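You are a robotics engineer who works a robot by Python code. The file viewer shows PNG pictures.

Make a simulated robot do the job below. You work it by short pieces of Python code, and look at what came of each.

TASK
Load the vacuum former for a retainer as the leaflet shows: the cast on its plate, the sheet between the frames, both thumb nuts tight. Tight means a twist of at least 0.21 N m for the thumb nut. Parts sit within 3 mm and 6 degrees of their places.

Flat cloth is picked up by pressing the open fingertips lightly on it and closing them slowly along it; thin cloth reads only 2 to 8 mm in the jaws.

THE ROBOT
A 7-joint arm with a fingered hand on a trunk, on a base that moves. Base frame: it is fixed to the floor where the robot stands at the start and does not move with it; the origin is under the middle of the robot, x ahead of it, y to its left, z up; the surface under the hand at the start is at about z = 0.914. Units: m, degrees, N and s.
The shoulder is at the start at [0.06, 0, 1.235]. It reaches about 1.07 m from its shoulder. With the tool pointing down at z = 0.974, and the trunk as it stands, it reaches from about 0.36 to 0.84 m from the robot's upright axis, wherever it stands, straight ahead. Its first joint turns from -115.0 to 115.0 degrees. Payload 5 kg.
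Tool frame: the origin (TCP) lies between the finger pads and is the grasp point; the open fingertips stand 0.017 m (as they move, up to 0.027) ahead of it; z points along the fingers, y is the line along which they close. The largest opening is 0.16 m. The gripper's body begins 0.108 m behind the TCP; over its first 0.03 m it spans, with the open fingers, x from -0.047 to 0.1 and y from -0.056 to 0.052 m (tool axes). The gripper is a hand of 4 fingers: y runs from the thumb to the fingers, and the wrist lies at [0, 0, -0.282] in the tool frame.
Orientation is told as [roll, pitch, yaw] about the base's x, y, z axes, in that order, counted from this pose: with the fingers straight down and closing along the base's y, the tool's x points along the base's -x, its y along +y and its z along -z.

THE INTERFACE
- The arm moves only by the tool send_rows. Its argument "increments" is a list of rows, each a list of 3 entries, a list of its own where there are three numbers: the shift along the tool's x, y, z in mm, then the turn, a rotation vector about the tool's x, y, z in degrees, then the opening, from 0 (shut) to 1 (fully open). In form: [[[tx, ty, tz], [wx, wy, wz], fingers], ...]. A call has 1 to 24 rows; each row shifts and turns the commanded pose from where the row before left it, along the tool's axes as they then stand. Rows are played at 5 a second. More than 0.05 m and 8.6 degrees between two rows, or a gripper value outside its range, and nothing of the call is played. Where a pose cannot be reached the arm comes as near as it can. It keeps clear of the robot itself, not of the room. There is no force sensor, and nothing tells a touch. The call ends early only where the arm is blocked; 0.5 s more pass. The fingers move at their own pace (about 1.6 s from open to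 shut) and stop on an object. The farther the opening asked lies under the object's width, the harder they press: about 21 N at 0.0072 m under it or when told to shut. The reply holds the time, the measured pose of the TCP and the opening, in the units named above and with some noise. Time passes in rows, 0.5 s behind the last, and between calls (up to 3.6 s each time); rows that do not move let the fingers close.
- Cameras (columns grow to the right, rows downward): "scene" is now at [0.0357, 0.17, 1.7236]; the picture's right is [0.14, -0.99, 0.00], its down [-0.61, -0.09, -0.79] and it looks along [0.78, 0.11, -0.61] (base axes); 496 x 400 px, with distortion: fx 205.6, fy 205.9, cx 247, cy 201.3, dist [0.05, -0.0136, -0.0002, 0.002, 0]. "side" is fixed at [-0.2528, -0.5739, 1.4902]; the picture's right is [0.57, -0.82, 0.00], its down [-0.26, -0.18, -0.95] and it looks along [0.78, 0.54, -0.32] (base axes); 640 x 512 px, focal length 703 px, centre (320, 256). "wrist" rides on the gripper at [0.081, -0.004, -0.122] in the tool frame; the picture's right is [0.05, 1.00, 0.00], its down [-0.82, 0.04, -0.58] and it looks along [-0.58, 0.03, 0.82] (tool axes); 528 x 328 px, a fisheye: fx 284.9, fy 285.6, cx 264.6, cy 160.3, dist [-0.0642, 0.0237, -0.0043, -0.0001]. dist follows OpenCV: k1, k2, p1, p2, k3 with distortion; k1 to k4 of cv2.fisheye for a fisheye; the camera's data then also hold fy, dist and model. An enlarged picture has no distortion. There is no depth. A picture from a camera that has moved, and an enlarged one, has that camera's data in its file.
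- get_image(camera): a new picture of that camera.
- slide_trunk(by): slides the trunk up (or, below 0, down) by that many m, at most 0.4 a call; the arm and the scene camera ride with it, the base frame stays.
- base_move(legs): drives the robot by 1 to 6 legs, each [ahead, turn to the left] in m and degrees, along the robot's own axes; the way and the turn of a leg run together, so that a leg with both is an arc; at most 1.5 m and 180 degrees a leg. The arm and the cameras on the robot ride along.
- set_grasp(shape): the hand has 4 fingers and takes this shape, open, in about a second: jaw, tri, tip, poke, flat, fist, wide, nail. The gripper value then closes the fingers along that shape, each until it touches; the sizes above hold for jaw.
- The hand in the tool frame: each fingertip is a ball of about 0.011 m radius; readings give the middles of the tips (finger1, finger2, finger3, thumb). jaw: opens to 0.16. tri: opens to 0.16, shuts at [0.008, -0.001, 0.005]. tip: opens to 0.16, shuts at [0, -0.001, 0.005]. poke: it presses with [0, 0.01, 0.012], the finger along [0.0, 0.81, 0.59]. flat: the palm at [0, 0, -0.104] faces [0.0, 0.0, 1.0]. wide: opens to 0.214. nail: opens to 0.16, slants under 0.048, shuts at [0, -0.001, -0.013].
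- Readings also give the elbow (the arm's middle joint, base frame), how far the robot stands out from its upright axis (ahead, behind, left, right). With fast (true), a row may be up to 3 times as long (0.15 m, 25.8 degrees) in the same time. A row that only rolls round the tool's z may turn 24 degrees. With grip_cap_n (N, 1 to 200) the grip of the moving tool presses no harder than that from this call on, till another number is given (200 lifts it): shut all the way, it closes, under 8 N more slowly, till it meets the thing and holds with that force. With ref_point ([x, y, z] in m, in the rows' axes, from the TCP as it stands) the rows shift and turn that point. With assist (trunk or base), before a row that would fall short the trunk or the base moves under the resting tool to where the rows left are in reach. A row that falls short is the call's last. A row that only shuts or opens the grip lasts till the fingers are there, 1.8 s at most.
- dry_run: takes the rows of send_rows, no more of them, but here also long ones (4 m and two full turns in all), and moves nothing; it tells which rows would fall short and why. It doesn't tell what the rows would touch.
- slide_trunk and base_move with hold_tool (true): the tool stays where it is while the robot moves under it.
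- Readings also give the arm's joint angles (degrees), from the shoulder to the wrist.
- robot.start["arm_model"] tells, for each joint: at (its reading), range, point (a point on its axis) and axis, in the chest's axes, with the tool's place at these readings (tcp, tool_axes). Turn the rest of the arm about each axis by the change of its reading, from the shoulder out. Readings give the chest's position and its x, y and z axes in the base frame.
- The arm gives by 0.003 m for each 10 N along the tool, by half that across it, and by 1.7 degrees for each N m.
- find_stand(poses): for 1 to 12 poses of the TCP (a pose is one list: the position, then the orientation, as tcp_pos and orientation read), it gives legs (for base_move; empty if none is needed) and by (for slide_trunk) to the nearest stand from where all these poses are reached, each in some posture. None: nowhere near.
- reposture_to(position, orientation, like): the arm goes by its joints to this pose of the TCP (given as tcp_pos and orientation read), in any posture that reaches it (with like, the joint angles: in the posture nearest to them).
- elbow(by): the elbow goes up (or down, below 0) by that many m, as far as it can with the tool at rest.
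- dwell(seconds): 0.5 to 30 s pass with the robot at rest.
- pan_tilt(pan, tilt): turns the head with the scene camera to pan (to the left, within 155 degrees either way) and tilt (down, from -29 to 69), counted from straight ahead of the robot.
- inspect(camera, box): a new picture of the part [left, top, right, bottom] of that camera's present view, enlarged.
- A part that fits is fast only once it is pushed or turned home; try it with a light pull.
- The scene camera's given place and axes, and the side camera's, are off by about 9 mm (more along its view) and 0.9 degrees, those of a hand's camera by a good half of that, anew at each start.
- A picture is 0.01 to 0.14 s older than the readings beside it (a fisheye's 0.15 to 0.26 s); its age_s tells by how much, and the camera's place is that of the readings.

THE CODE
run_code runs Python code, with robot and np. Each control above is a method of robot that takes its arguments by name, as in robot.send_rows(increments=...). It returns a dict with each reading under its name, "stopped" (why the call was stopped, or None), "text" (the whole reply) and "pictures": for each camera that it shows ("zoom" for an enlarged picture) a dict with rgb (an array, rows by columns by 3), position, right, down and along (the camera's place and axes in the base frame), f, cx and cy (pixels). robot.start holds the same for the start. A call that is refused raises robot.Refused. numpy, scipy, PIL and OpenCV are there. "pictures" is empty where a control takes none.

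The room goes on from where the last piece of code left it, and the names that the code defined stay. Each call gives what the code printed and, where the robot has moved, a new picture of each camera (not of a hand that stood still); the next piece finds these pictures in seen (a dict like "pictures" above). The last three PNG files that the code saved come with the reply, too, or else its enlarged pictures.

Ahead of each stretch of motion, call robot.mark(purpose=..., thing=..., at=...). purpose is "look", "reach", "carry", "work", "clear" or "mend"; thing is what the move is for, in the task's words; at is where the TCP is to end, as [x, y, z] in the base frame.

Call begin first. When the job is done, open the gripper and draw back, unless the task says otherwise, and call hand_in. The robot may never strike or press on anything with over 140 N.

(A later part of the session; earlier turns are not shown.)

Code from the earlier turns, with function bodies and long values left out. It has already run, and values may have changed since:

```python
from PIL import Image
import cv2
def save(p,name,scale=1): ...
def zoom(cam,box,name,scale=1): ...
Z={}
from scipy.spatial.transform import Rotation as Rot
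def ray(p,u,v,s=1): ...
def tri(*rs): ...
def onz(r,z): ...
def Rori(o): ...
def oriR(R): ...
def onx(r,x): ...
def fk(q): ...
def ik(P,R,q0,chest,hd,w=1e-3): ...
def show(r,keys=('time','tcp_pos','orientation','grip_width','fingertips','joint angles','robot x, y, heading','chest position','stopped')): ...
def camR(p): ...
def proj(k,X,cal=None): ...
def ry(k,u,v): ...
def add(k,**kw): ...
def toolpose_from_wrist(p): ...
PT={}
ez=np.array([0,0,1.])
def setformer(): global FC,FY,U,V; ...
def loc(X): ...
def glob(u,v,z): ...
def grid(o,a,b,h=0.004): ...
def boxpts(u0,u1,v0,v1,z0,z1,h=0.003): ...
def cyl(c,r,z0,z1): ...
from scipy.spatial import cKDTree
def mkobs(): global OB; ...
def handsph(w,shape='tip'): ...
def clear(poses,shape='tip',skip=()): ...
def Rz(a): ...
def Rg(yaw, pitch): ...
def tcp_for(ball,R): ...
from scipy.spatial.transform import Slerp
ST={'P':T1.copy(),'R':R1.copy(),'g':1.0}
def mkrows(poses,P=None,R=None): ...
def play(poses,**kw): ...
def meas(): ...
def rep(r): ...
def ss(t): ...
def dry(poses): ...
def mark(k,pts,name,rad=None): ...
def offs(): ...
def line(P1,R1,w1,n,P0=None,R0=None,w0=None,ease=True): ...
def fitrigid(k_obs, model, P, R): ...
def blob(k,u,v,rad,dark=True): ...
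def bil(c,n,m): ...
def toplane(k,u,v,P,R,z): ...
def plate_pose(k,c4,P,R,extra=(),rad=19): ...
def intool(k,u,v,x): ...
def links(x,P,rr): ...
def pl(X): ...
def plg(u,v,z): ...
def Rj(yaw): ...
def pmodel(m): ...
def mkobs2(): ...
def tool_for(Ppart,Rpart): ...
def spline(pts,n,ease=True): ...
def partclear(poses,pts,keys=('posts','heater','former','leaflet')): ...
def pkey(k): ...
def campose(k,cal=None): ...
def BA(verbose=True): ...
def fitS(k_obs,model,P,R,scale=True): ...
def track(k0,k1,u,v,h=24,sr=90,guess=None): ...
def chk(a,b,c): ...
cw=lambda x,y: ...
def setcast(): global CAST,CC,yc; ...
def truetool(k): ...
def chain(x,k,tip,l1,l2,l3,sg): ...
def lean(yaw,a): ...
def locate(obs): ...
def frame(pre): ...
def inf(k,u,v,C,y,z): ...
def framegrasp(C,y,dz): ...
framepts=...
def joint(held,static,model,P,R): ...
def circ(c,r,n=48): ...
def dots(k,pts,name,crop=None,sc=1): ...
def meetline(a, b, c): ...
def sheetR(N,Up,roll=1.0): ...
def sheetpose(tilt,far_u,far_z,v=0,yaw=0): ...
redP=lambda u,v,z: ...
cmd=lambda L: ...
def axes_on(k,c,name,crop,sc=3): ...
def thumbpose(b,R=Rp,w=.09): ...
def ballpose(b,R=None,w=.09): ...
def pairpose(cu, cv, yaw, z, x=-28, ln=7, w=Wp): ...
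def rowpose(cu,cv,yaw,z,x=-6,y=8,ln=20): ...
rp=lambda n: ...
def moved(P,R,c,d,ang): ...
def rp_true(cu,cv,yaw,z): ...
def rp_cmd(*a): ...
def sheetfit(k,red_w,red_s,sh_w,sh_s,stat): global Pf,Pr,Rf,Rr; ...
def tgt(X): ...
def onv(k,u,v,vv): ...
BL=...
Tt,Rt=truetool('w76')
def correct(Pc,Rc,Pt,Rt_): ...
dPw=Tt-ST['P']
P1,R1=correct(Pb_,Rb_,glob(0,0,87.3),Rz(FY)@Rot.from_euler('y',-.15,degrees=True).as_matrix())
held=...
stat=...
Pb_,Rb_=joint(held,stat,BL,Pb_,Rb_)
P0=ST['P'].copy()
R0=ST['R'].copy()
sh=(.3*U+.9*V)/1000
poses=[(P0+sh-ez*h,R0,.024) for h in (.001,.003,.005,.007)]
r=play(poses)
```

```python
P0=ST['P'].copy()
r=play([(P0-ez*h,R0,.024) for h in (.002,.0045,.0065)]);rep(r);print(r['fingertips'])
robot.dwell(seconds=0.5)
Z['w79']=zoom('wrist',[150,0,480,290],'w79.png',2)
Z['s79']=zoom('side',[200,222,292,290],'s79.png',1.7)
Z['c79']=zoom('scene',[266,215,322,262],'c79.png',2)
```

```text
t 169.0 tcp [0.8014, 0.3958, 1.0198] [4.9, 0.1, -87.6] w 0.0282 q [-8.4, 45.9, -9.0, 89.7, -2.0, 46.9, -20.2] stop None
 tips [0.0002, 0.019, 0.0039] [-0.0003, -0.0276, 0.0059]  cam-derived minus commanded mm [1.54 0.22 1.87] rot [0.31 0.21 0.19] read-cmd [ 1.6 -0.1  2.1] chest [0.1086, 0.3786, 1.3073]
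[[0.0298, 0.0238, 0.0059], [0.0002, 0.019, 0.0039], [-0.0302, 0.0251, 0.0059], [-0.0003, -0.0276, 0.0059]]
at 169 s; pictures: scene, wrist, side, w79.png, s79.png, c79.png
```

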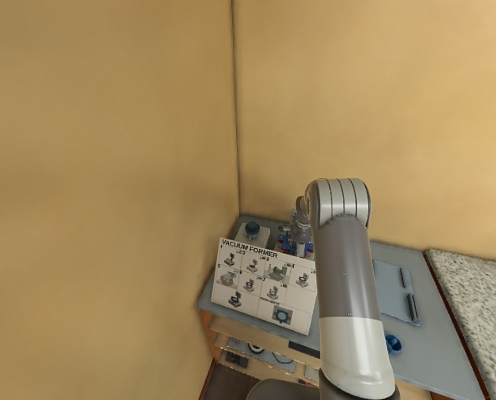

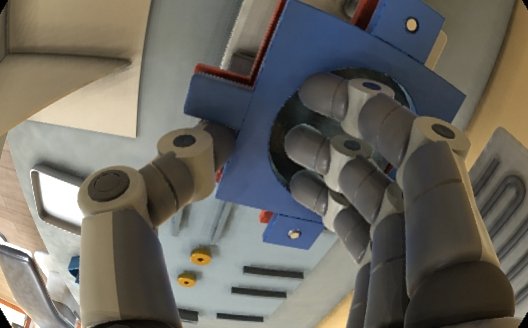

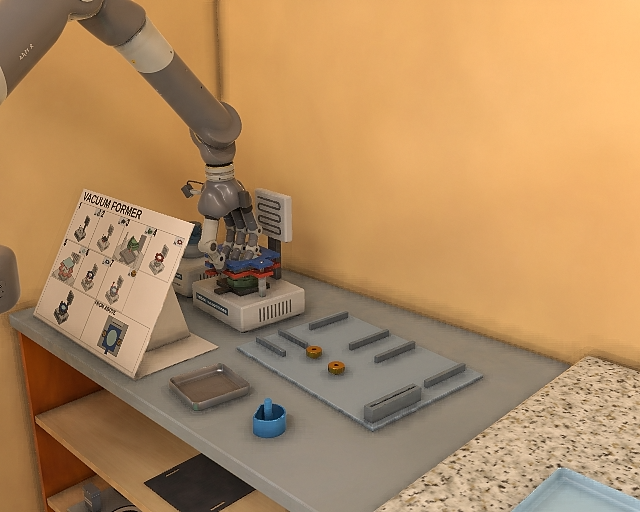

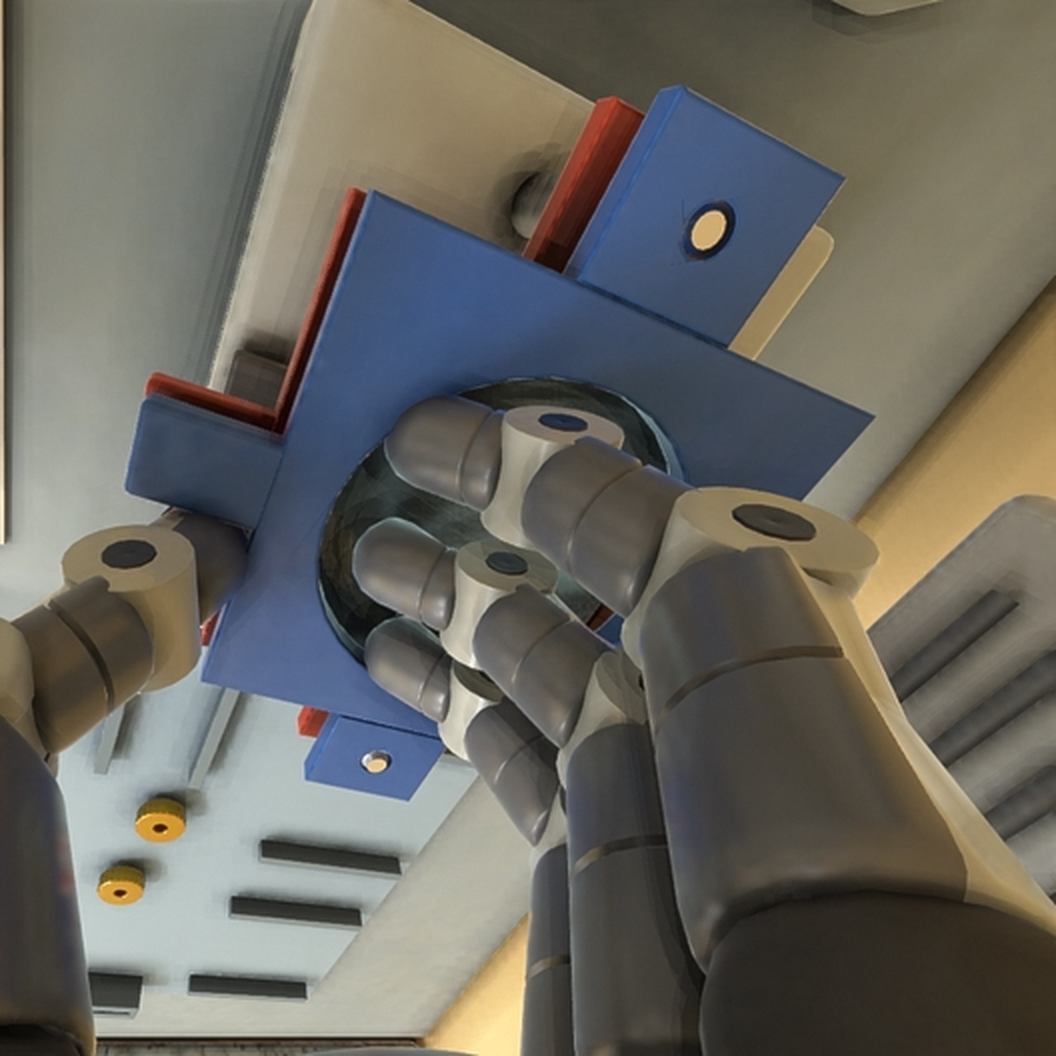

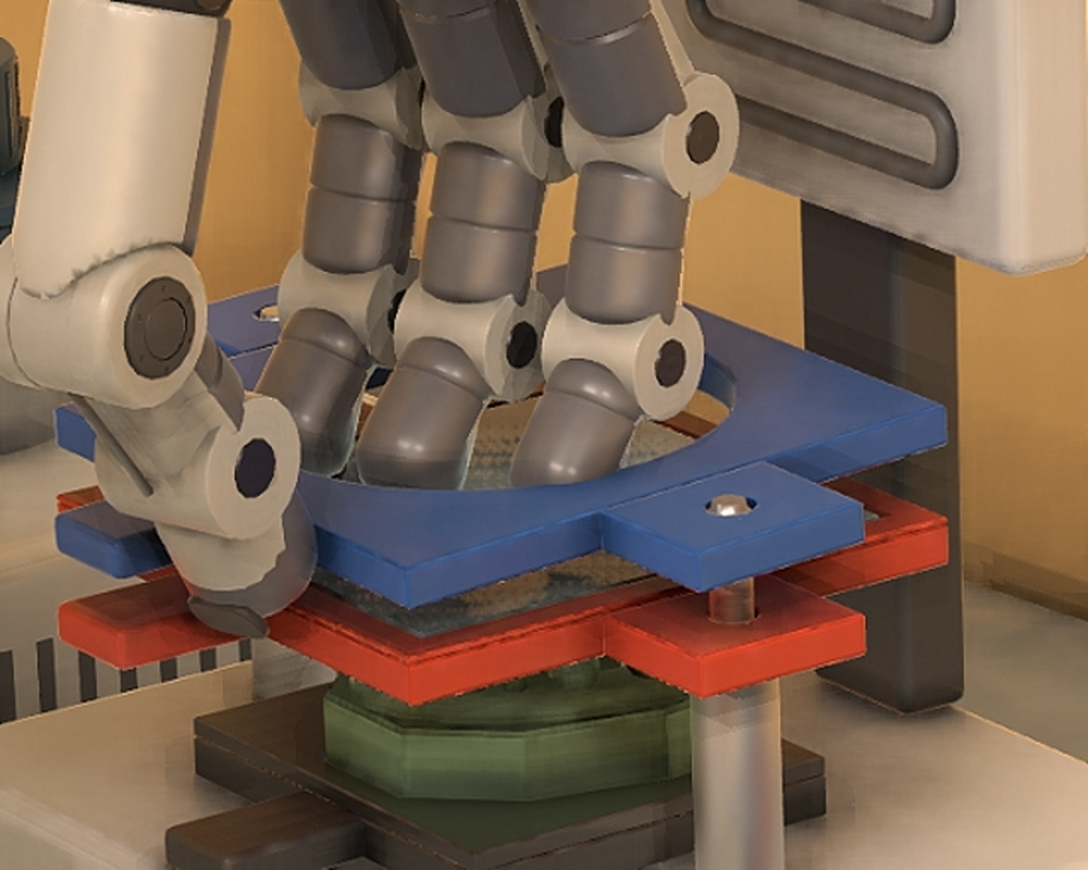

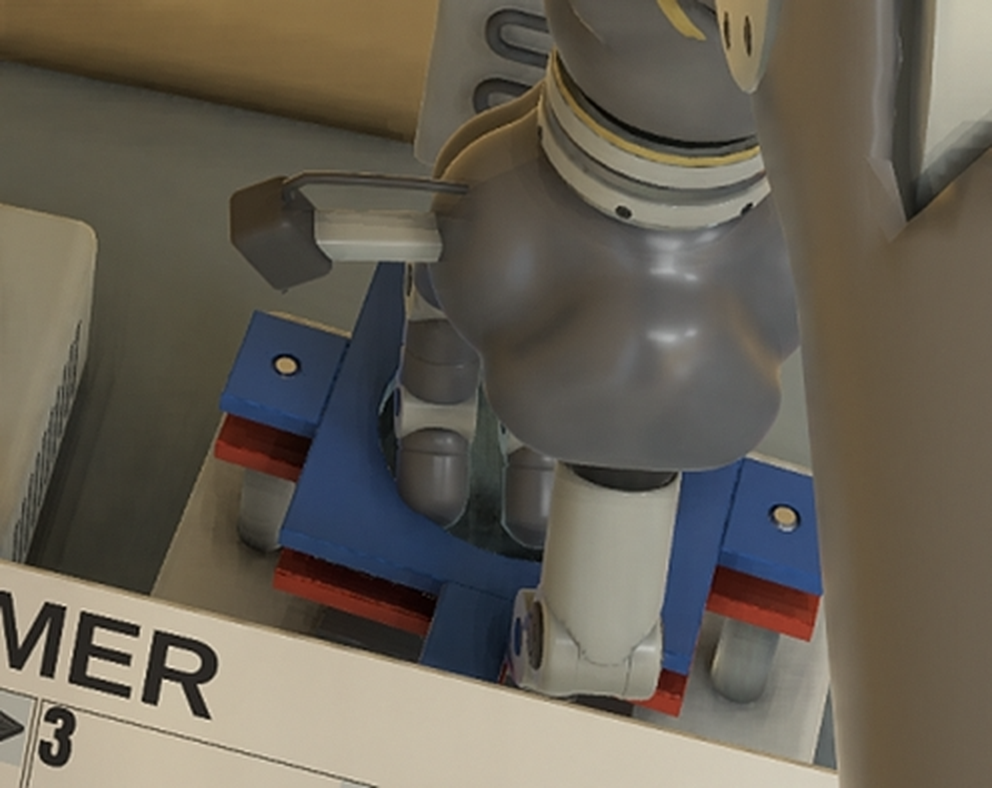

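```python
robot.mark(purpose='clear',thing='blue frame',at=(ST['P']+.045*ez).round(4).tolist())
P0=ST['P'].copy()
r=play([(P0,R0,.046),(P0+.001*ez,R0,.046)]);rep(r);print(r['fingertips'])
robot.dwell(seconds=0.5)
Z['w80']=zoom('wrist',[150,0,480,290],'w80.png',2)
Z['s80']=zoom('side',[200,222,292,290],'s80.png',1.7)
Z['c80']=zoom('scene',[266,215,322,262],'c80.png',2)
```

```text
t 171.0 tcp [0.8, 0.3958, 1.0197] [5.1, 0.0, -87.8] w 0.0451 q [-8.5, 45.6, -9.1, 90.1, -1.9, 46.5, -20.0] stop None
 tips [-0.0007, 0.0329, 0.0057] [-0.0001, -0.0365, 0.0055]  cam-derived minus commanded mm [1.52 0.85 2.55] rot [ 0.25 -0.1   0.06] read-cmd [ 0.2 -0.1  1. ] chest [0.1085, 0.3784, 1.3073]
[[0.0298, 0.0325, 0.0059], [-0.0007, 0.0329, 0.0057], [-0.0301, 0.0331, 0.0059], [-0.0001, -0.0365, 0.0055]]
at 172 s; pictures: scene, wrist, side, w80.png, s80.png, c80.png
```

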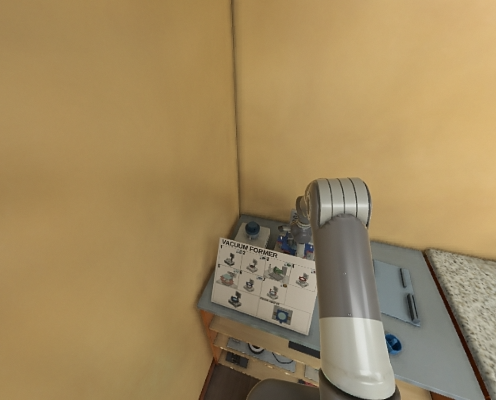

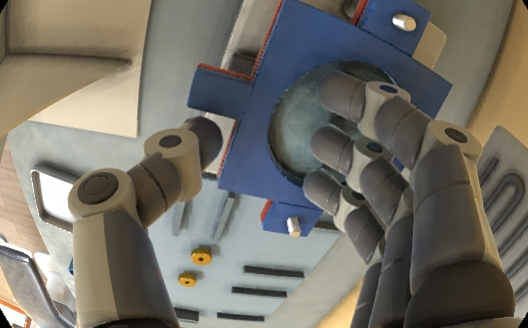

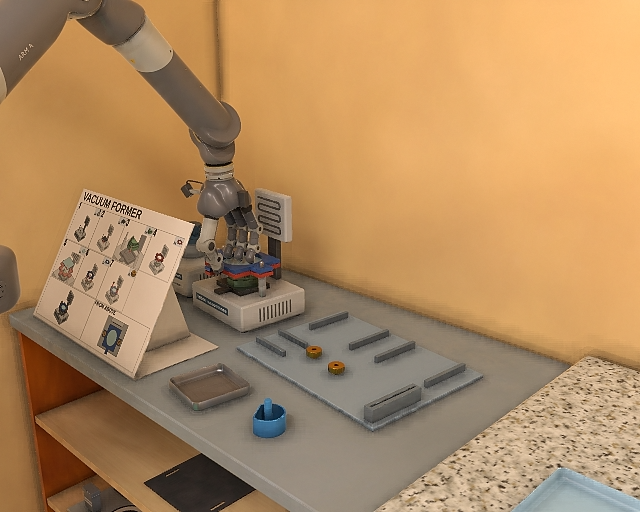

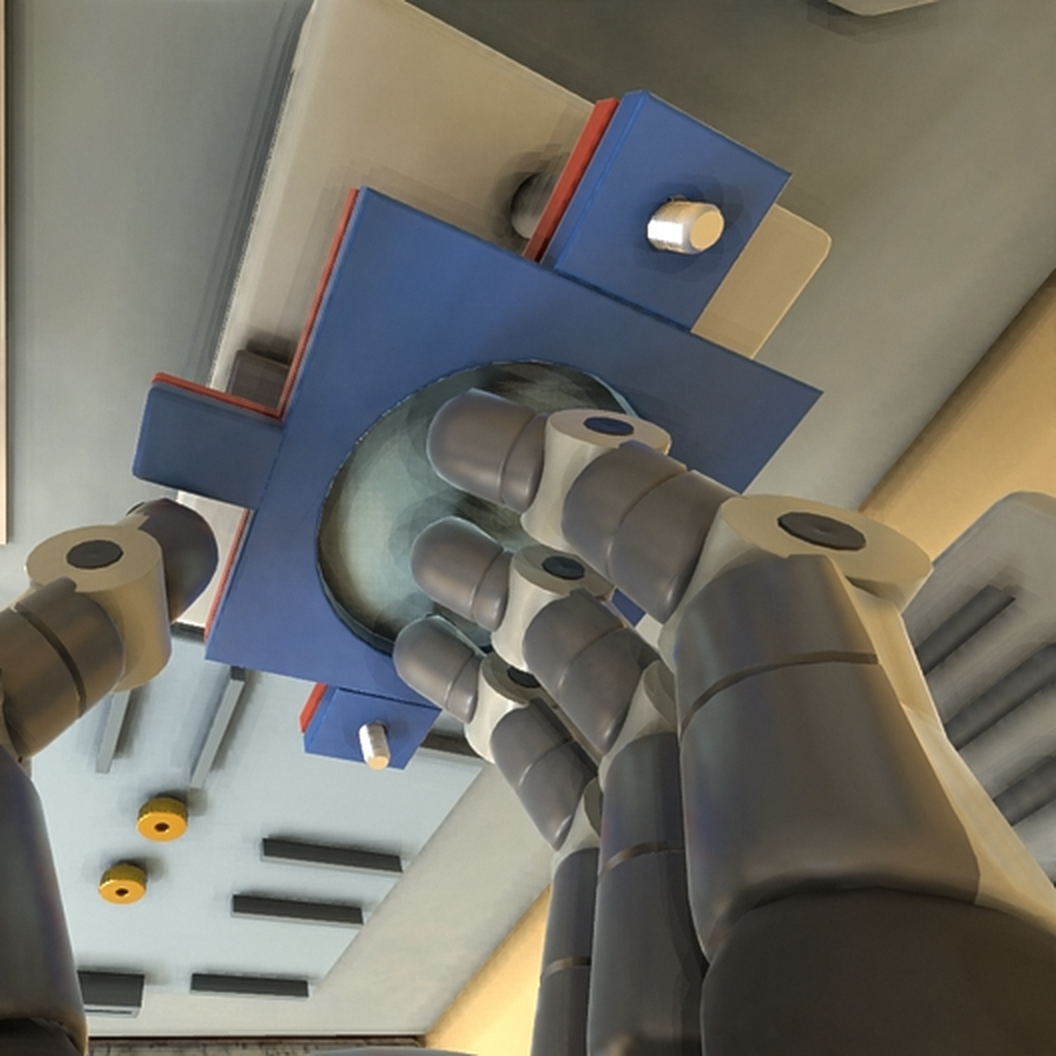

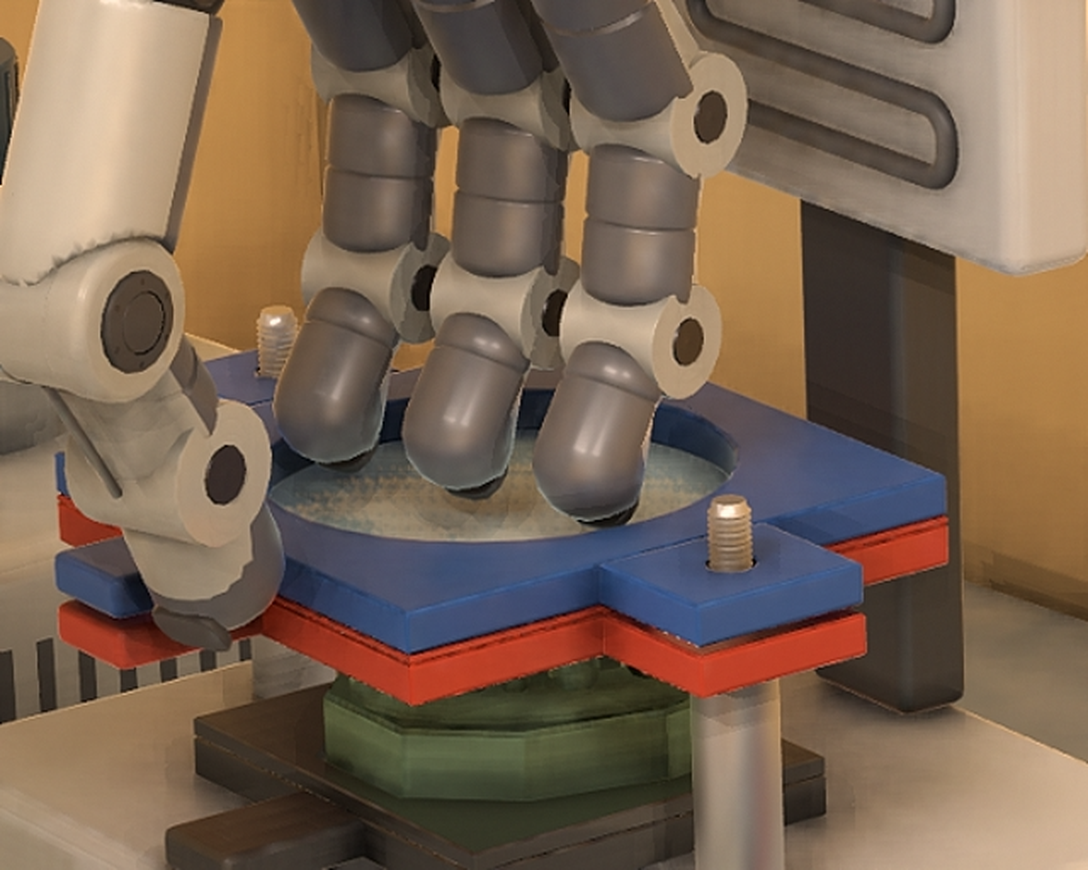

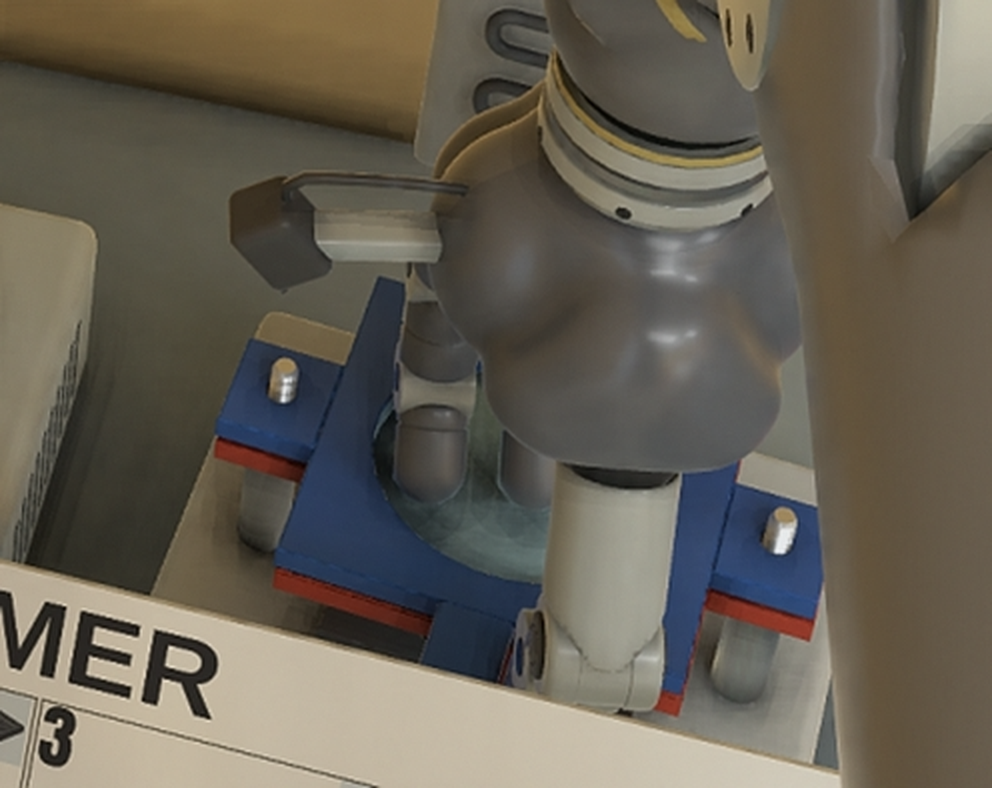

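```python
Z['s81']=zoom('side',[298,338,352,382],'s81.png',1.7)
Z['s82']=zoom('side',[40,255,150,365],'s82.png',1.7)
Z['w81']=zoom('wrist',[165,235,225,295],'w81.png',2)
```

```text
at 172 s; pictures: s81.png, s82.png, w81.png
```

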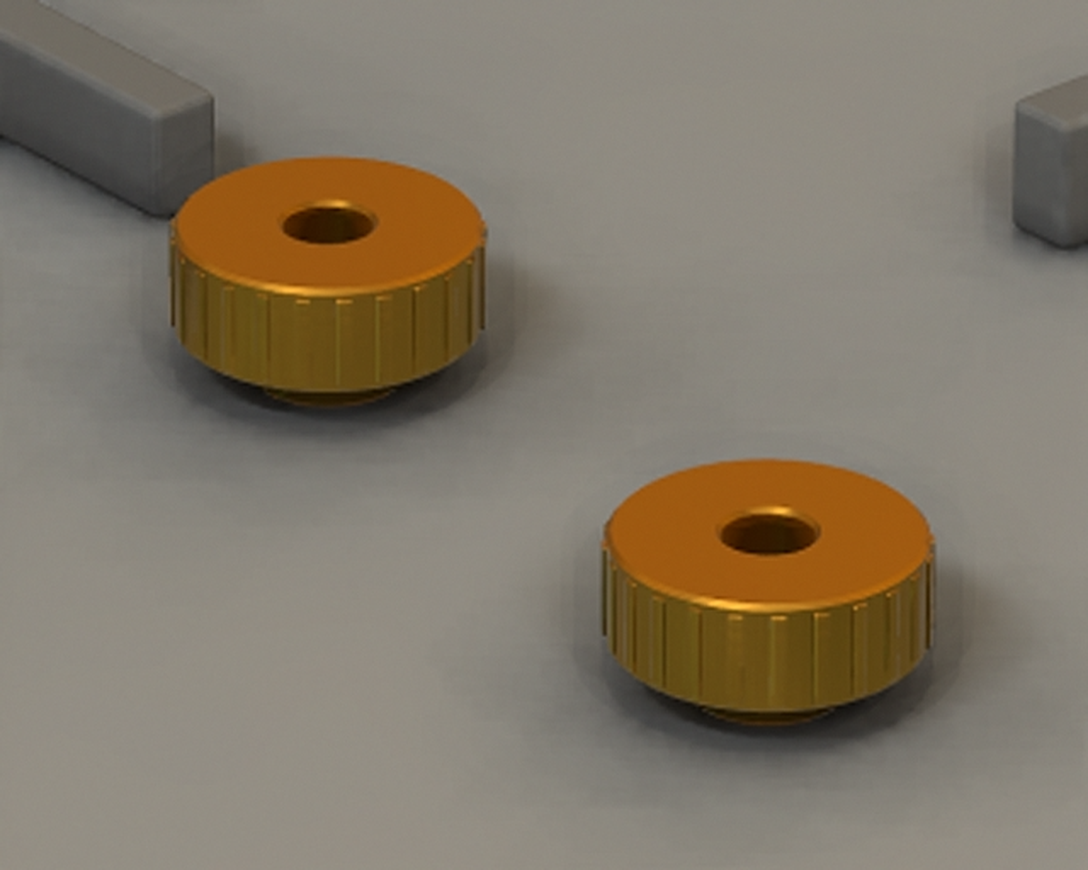

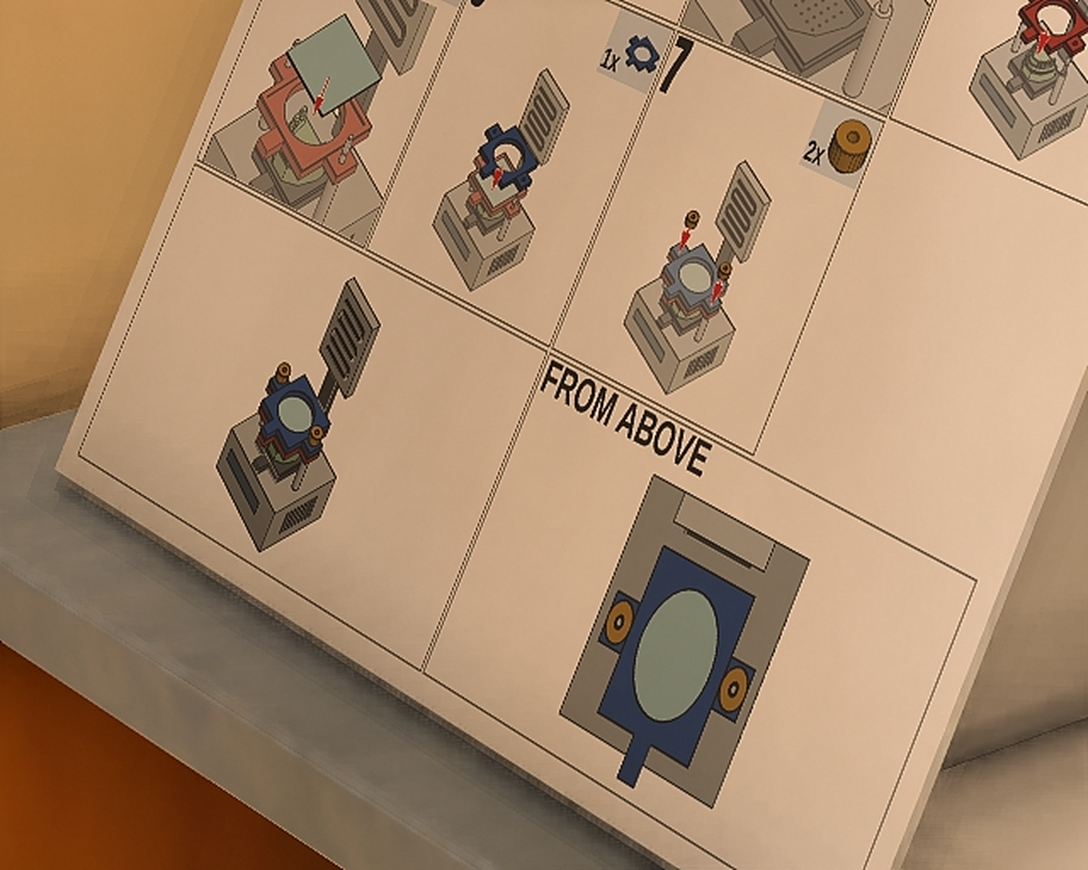

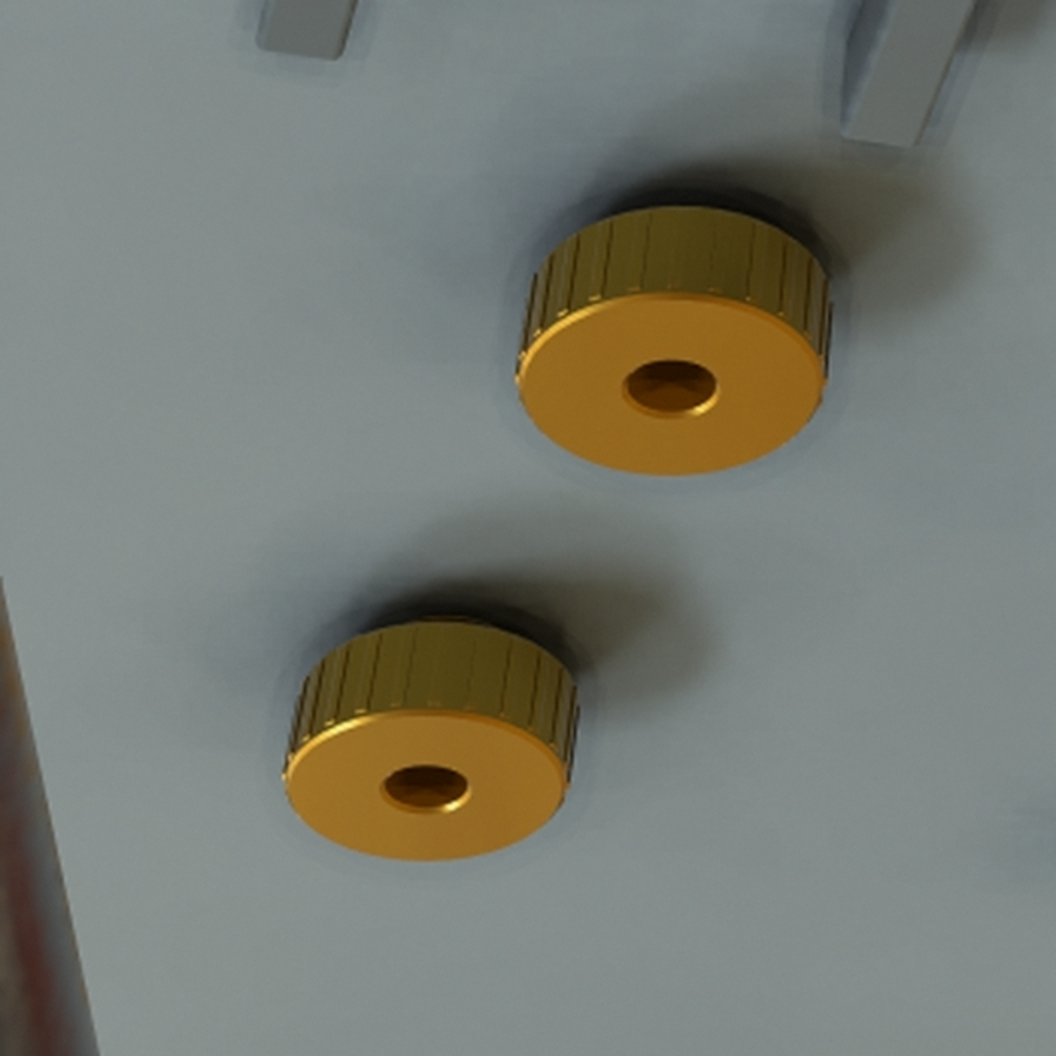

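```python
print('nuts',PT['nut1'],PT['nut2'])
print('tri nut1',tri(ry('s81',328,222),ry('w81',671,389)),'nut2',tri(ry('s81',770,532),ry('w81',426,789)))
for nm,(u,v) in dict(a=(163,217),b=(1063,249)).items(): print(nm,onz(ry('s81',u,v),0.889))
print('rail top/bottom', [ (n,PT[n][2].round(4)) for n in ('holdNLb','holdFLb','bluHL','plNL')])
def nutpose(post,psi,zc,w):
    R=Rori([0,0,psi])@Rot.from_euler('x',-0,degrees=True).as_matrix()
    c=PT[post].copy();c[2]=FC[2]+zc/1000
    return (c-R@np.array([0,-.001,.005]),R,w)
for post in ('postR','postL'):
    print(post)
    for psi in range(70,-290,-10):
        a=[clear([nutpose(post,psi,zc,w)],'jaw',skip=('sheet','red','former','posts')) for zc,w in ((80,.04),(91,.04),(80,.028))]
        print(psi,[(x['heater'][0].item(),x['heater'][2]) for x in a],a[0]['leaflet'][0])
```

```text
nuts [0.741  0.1329 0.9061] [0.7114 0.0623 0.906 ]
tri nut1 (array([0.7415, 0.133 , 0.9061]), [np.float64(0.3), np.float64(0.3)]) nut2 (array([0.7117, 0.0621, 0.9059]), [np.float64(0.2), np.float64(0.2)])
a [0.7614 0.1677 0.889 ]
b [0.806  0.0903 0.889 ]
rail top/bottom [('holdNLb', np.float64(0.8905)), ('holdFLb', np.float64(0.8897)), ('bluHL', np.float64(0.912)), ('plNL', np.float64(0.9135))]
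postR
70 [(11.8, (0, -58, -56)), (11.8, (0, -58, -56)), (13.6, (0, -55, -55))] 99.6
60 [(17.5, (-26, -34, -125)), (20.5, (0, -58, -56)), (17.5, (-26, -34, -125))] 97.2
50 [(15.9, (-26, -34, -125)), (19.9, (-26, -34, -125)), (15.9, (-26, -34, -125))] 96.7
40 [(17.0, (-26, -34, -125)), (20.9, (-26, -34, -125)), (17.0, (-26, -34, -125))] 98.2
30 [(20.4, (-26, -34, -125)), (24.0, (-26, -34, -125)), (20.4, (-26, -34, -125))] 101.5
20 [(25.6, (-26, -34, -125)), (28.9, (-26, -34, -125)), (25.6, (-26, -34, -125))] 95.0
10 [(29.7, (-26, -18, -125)), (32.7, (-26, -18, -125)), (29.7, (-26, -18, -125))] 87.5
0 [(31.6, (-26, -2, -125)), (34.5, (-26, -2, -125)), (31.6, (-26, -2, -125))] 83.3
-10 [(30.7, (-30, 39, -100)), (31.0, (-30, 43, -91)), (30.7, (-30, 39, -100))] 81.5
-20 [(22.3, (-30, 56, -56)), (22.3, (-30, 56, -56)), (22.5, (-30, 53, -54))] 82.4
-30 [(13.4, (-30, 56, -56)), (13.4, (-30, 56, -56)), (14.2, (-30, 53, -54))] 85.8
-40 [(5.9, (-30, 56, -56)), (5.9, (-30, 56, -56)), (7.1, (-30, 53, -54))] 91.6
-50 [(-0.1, (-30, 56, -56)), (-0.1, (-30, 56, -56)), (2.0, (-30, 53, -54))] 99.7
-60 [(0.6, (-30, 56, -56)), (0.6, (-30, 56, -56)), (2.7, (-30, 53, -54))] 109.9
-70 [(0.8, (-30, 56, -56)), (0.8, (-30, 56, -56)), (3.8, (-30, 53, -54))] 108.6
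-80 [(6.6, (0, 56, -56)), (6.6, (0, 56, -56)), (9.5, (0, 53, -54))] 104.4
-90 [(7.2, (0, 56, -56)), (7.2, (0, 56, -56)), (10.1, (0, 53, -54))] 102.0
-100 [(3.1, (30, 56, -56)), (3.0, (30, 56, -56)), (6.0, (30, 53, -54))] 101.1
-110 [(-0.9, (30, 56, -56)), (-1.0, (30, 56, -56)), (1.7, (30, 53, -54))] 102.0
-120 [(-0.4, (30, 56, -56)), (-0.5, (30, 56, -56)), (2.3, (30, 53, -54))] 104.6
-130 [(3.7, (30, 56, -56)), (3.7, (30, 56, -56)), (4.8, (30, 53, -54))] 108.8
-140 [(12.6, (86, -4, -128)), (12.9, (30, 53, -65)), (12.6, (86, -4, -128))] 114.4
-150 [(2.0, (86, -4, -128)), (9.5, (86, -4, -128)), (2.0, (86, -4, -128))] 121.4
-160 [(-5.3, (86, -4, -128)), (4.5, (86, -4, -128)), (-5.3, (86, -4, -128))] 125.5
-170 [(-7.9, (86, -4, -128)), (3.0, (86, -4, -128)), (-7.9, (86, -4, -128))] 128.8
-180 [(-7.9, (86, -4, -128)), (3.1, (86, -4, -128)), (-7.9, (86, -4, -128))] 130.6
-190 [(-6.4, (86, -4, -128)), (3.9, (86, -4, -128)), (-6.4, (86, -4, -128))] 124.8
-200 [(4.4, (86, -4, -128)), (11.3, (86, -4, -128)), (4.4, (86, -4, -128))] 119.2
-210 [(18.0, (86, -4, -128)), (22.8, (86, -4, -128)), (18.0, (86, -4, -128))] 113.1
-220 [(18.5, (26, -34, -125)), (22.3, (26, -34, -125)), (18.5, (26, -34, -125))] 106.3
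-230 [(16.2, (26, -34, -125)), (20.1, (26, -34, -125)), (16.2, (26, -34, -125))] 101.3
-240 [(13.9, (0, -58, -56)), (13.9, (0, -58, -56)), (15.9, (0, -55, -55))] 98.1
-250 [(7.6, (0, -58, -56)), (7.5, (0, -58, -56)), (9.8, (0, -55, -55))] 96.7
-260 [(3.7, (0, -58, -56)), (3.6, (0, -58, -56)), (6.4, (0, -55, -55))] 97.3
-270 [(4.3, (0, -58, -56)), (4.2, (0, -58, -56)), (7.0, (0, -55, -55))] 99.8
-280 [(5.6, (0, -58, -56)), (5.6, (0, -58, -56)), (8.2, (0, -55, -55))] 103.9
postL
70 [(5.7, (0, -58, -56)), (5.6, (0, -58, -56)), (8.2, (0, -55, -55))] 113.2
60 [(4.2, (0, -58, -56)), (4.2, (0, -58, -56)), (7.0, (0, -55, -55))] 110.8
50 [(3.6, (0, -58, -56)), (3.6, (0, -58, -56)), (6.4, (0, -55, -55))] 110.3
40 [(7.5, (0, -58, -56)), (7.4, (0, -58, -56)), (9.7, (0, -55, -55))] 111.7
30 [(13.8, (0, -58, -56)), (13.7, (0, -58, -56)), (15.8, (0, -55, -55))] 115.1
20 [(16.2, (-26, -34, -125)), (20.1, (-26, -34, -125)), (16.2, (-26, -34, -125))] 107.8
10 [(18.5, (-26, -34, -125)), (22.3, (-26, -34, -125)), (18.5, (-26, -34, -125))] 101.1
0 [(22.2, (-26, -34, -125)), (25.7, (-26, -34, -125)), (22.2, (-26, -34, -125))] 96.8
-10 [(26.5, (-26, -34, -125)), (30.2, (-26, -34, -125)), (26.5, (-26, -34, -125))] 95.1
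-20 [(31.3, (-26, -18, -125)), (34.2, (-26, -18, -125)), (31.3, (-26, -18, -125))] 95.9
-30 [(31.7, (-26, -2, -125)), (34.6, (-26, -2, -125)), (31.7, (-26, -2, -125))] 99.3
-40 [(29.8, (-26, 15, -125)), (32.8, (-26, 15, -125)), (29.8, (-26, 15, -125))] 105.2
-50 [(25.7, (-26, 31, -125)), (28.5, (-30, 36, -109)), (25.7, (-26, 31, -125))] 113.3
-60 [(20.7, (-26, 31, -125)), (21.5, (-30, 43, -91)), (20.7, (-26, 31, -125))] 123.4
-70 [(13.1, (-30, 53, -65)), (13.1, (-30, 53, -65)), (13.1, (-30, 53, -54))] 122.1
-80 [(3.9, (-30, 56, -56)), (3.8, (-30, 56, -56)), (4.9, (-30, 53, -54))] 118.0
-90 [(-0.4, (-30, 56, -56)), (-0.5, (-30, 56, -56)), (2.2, (-30, 53, -54))] 115.5
-100 [(-0.9, (-30, 56, -56)), (-1.0, (-30, 56, -56)), (1.7, (-30, 53, -54))] 114.7
-110 [(2.9, (-30, 56, -56)), (2.9, (-30, 56, -56)), (5.8, (-30, 53, -54))] 115.6
-120 [(7.2, (0, 56, -56)), (7.1, (0, 56, -56)), (10.1, (0, 53, -54))] 118.2
-130 [(6.6, (0, 56, -56)), (6.5, (0, 56, -56)), (9.5, (0, 53, -54))] 122.3
-140 [(1.0, (30, 56, -56)), (0.9, (30, 56, -56)), (3.9, (30, 53, -54))] 128.0
-150 [(0.6, (30, 56, -56)), (0.6, (30, 56, -56)), (2.6, (30, 53, -54))] 134.9
-160 [(-0.1, (30, 56, -56)), (-0.2, (30, 56, -56)), (1.9, (30, 53, -54))] 139.1
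-170 [(5.8, (30, 56, -56)), (5.7, (30, 56, -56)), (7.0, (30, 53, -54))] 142.4
-180 [(13.2, (30, 56, -56)), (13.2, (30, 56, -56)), (14.0, (30, 53, -54))] 144.1
-190 [(10.1, (86, -4, -128)), (15.9, (86, -4, -128)), (10.1, (86, -4, -128))] 138.3
-200 [(-2.6, (86, -4, -128)), (6.2, (86, -4, -128)), (-2.6, (86, -4, -128))] 132.7
-210 [(-8.0, (86, -4, -128)), (3.0, (86, -4, -128)), (-8.0, (86, -4, -128))] 126.4
-220 [(-7.9, (86, -4, -128)), (3.1, (86, -4, -128)), (-7.9, (86, -4, -128))] 119.9
-230 [(-7.1, (86, -4, -128)), (3.5, (86, -4, -128)), (-7.1, (86, -4, -128))] 114.9
-240 [(-1.6, (86, -4, -128)), (6.9, (86, -4, -128)), (-1.6, (86, -4, -128))] 111.6
-250 [(7.8, (86, -4, -128)), (14.0, (86, -4, -128)), (7.8, (86, -4, -128))] 110.3
-260 [(15.9, (26, -34, -125)), (19.9, (26, -34, -125)), (15.9, (26, -34, -125))] 110.9
-270 [(17.4, (26, -34, -125)), (20.6, (0, -58, -56)), (17.4, (26, -34, -125))] 113.4
-280 [(12.0, (0, -58, -56)), (11.9, (0, -58, -56)), (13.8, (0, -55, -55))] 117.5
at 172 s; pictures: none, as the robot has not moved
```

```python
Z['s83']=zoom('side',[170,150,300,260],'s83.png',1.7)
Tt,Rt=truetool('w80')
S=handsph(.045,'jaw');X=S[:,:3]@Rt.T+Tt
im=cv2.resize(Z['s83']['rgb'],None,fx=1.7,fy=1.7,interpolation=cv2.INTER_CUBIC)
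o,Rc_=campose('s83')
for x,rr in zip(X,S[:,3]):
    q=proj('s83',x);rad=rr/((x-o)@Rc_[:,2])*Z['s83']['f']*1.7;cv2.circle(im,tuple(np.round(q).astype(int)),int(rad),(0,255,0),1)
Image.fromarray(im).save('a.png')
```

```text
at 172 s; pictures: s83.png, a.png
```

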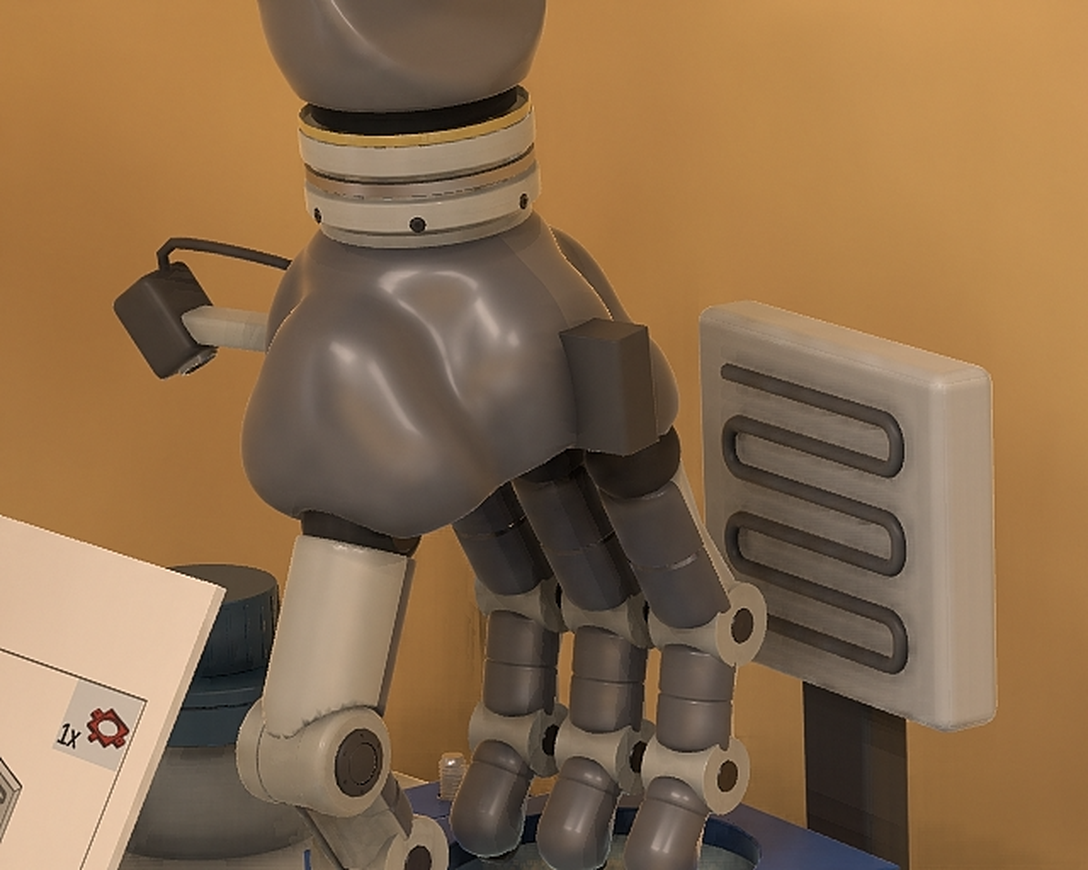

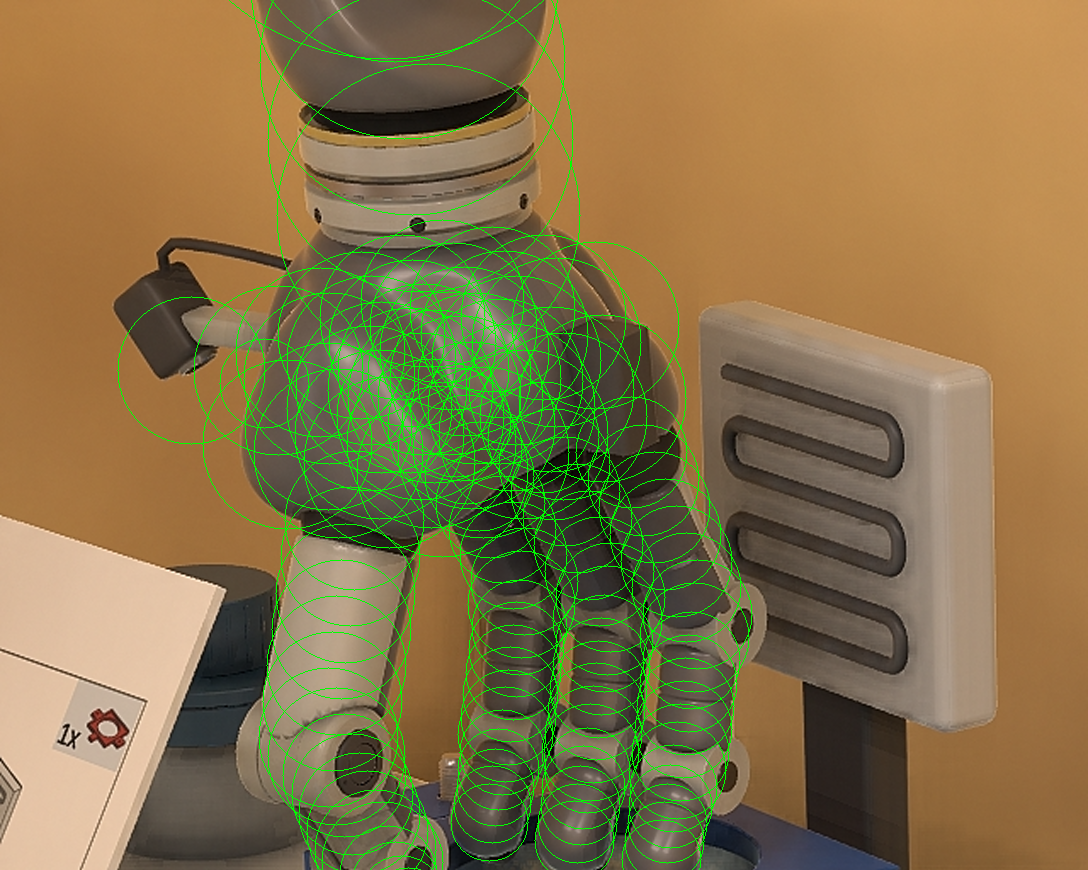

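```python
N1=np.array([.7413,.1330,.9061]);N2=np.array([.7116,.0622,.9060])
def gpose(top,psi,dz,w):
    R=Rori([0,0,psi]);return (top+dz*ez-R@np.array([0,-.001,.005]),R,w)
Pg,Rgr,_=gpose(N1,-110,-.0025,.042);Pb=Pg+.027*ez
Pn,Rn=Tt,Rt;dP0=Tt-ST['P'];dR0=Rot.from_matrix(Rt@ST['R'].T).as_rotvec();print(dP0,loc(Pn),loc(Pg))
pts,t=spline([Pn,Pn+.022*ez,glob(-45,-45,112),glob(-42,-140,100),Pb+.035*ez+.025*V,Pb],17,ease=1)
sl=Slerp([0,1],Rot.from_matrix([Rn,Rgr]))
poses=[(p,sl(ss((a-.12)/.75)).as_matrix(),.046-.004*ss(a)) for p,a in zip(pts,t)]
OB['red']=cKDTree(np.array([glob(*(p*1000+[0,0,65.3])) for p in framepts]))
print(clear(poses,'jaw',skip=('sheet',)))
dP1=np.array([.0005,.0015,.001]);dR1=np.radians([0,-.1,0])
cm=[(p-(dP0+(dP1-dP0)*a),Rot.from_rotvec(dR0+(dR1-dR0)*a).as_matrix().T@R,w) for (p,R,w),a in zip(poses,t)]
robot.mark(purpose='reach',thing='thumb nut',at=Pg.round(4).tolist())
r=play(cm);rep(r);print(r['fingertips'],r['elbow'])
robot.dwell(seconds=0.5)
Z['w84']=zoom('wrist',[170,10,380,220],'w84.png',2)
Z['s84']=zoom('side',[280,315,360,380],'s84.png',1.7)
Z['s84b']=zoom('side',[205,240,285,295],'s84b.png',1.7)
```

```text
[0.0015 0.0008 0.0024] [-42.0487 -13.7153  76.8344] [ -30.1408 -284.0854  -35.7348]
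{'leaflet': (np.float64(53.1), 5, (0, -59, -57)), 'heater': (np.float64(40.3), 1, (-30, 57, -57)), 'posts': (np.float64(17.0), 6, (30, 32, 6)), 'former': (np.float64(69.1), 0, (0, -35, 4)), 'red': (np.float64(8.1), 0, (-30, 33, 6))}
t 175.3 tcp [0.7414, 0.1308, 0.9308] [0.0, 0.3, -110.1] w 0.042 q [14.3, 56.8, -12.6, 84.4, 4.3, 47.4, -26.9] stop None
 tips [-0.0001, 0.0318, 0.0059] [0.0001, -0.0337, 0.0043]  cam-derived minus commanded mm [ 0.11  0.22 -0.38] rot [ 0.3  -0.03 -0.04] read-cmd [-0.3 -0.4 -3.8] chest [0.1086, 0.3781, 1.3074]
[[0.03, 0.0318, 0.0057], [-0.0001, 0.0318, 0.0059], [-0.0299, 0.0322, 0.0061], [0.0001, -0.0337, 0.0043]] [0.5008, 0.2834, 1.4878]
at 176 s; pictures: scene, wrist, side, w84.png, s84.png, s84b.png
```

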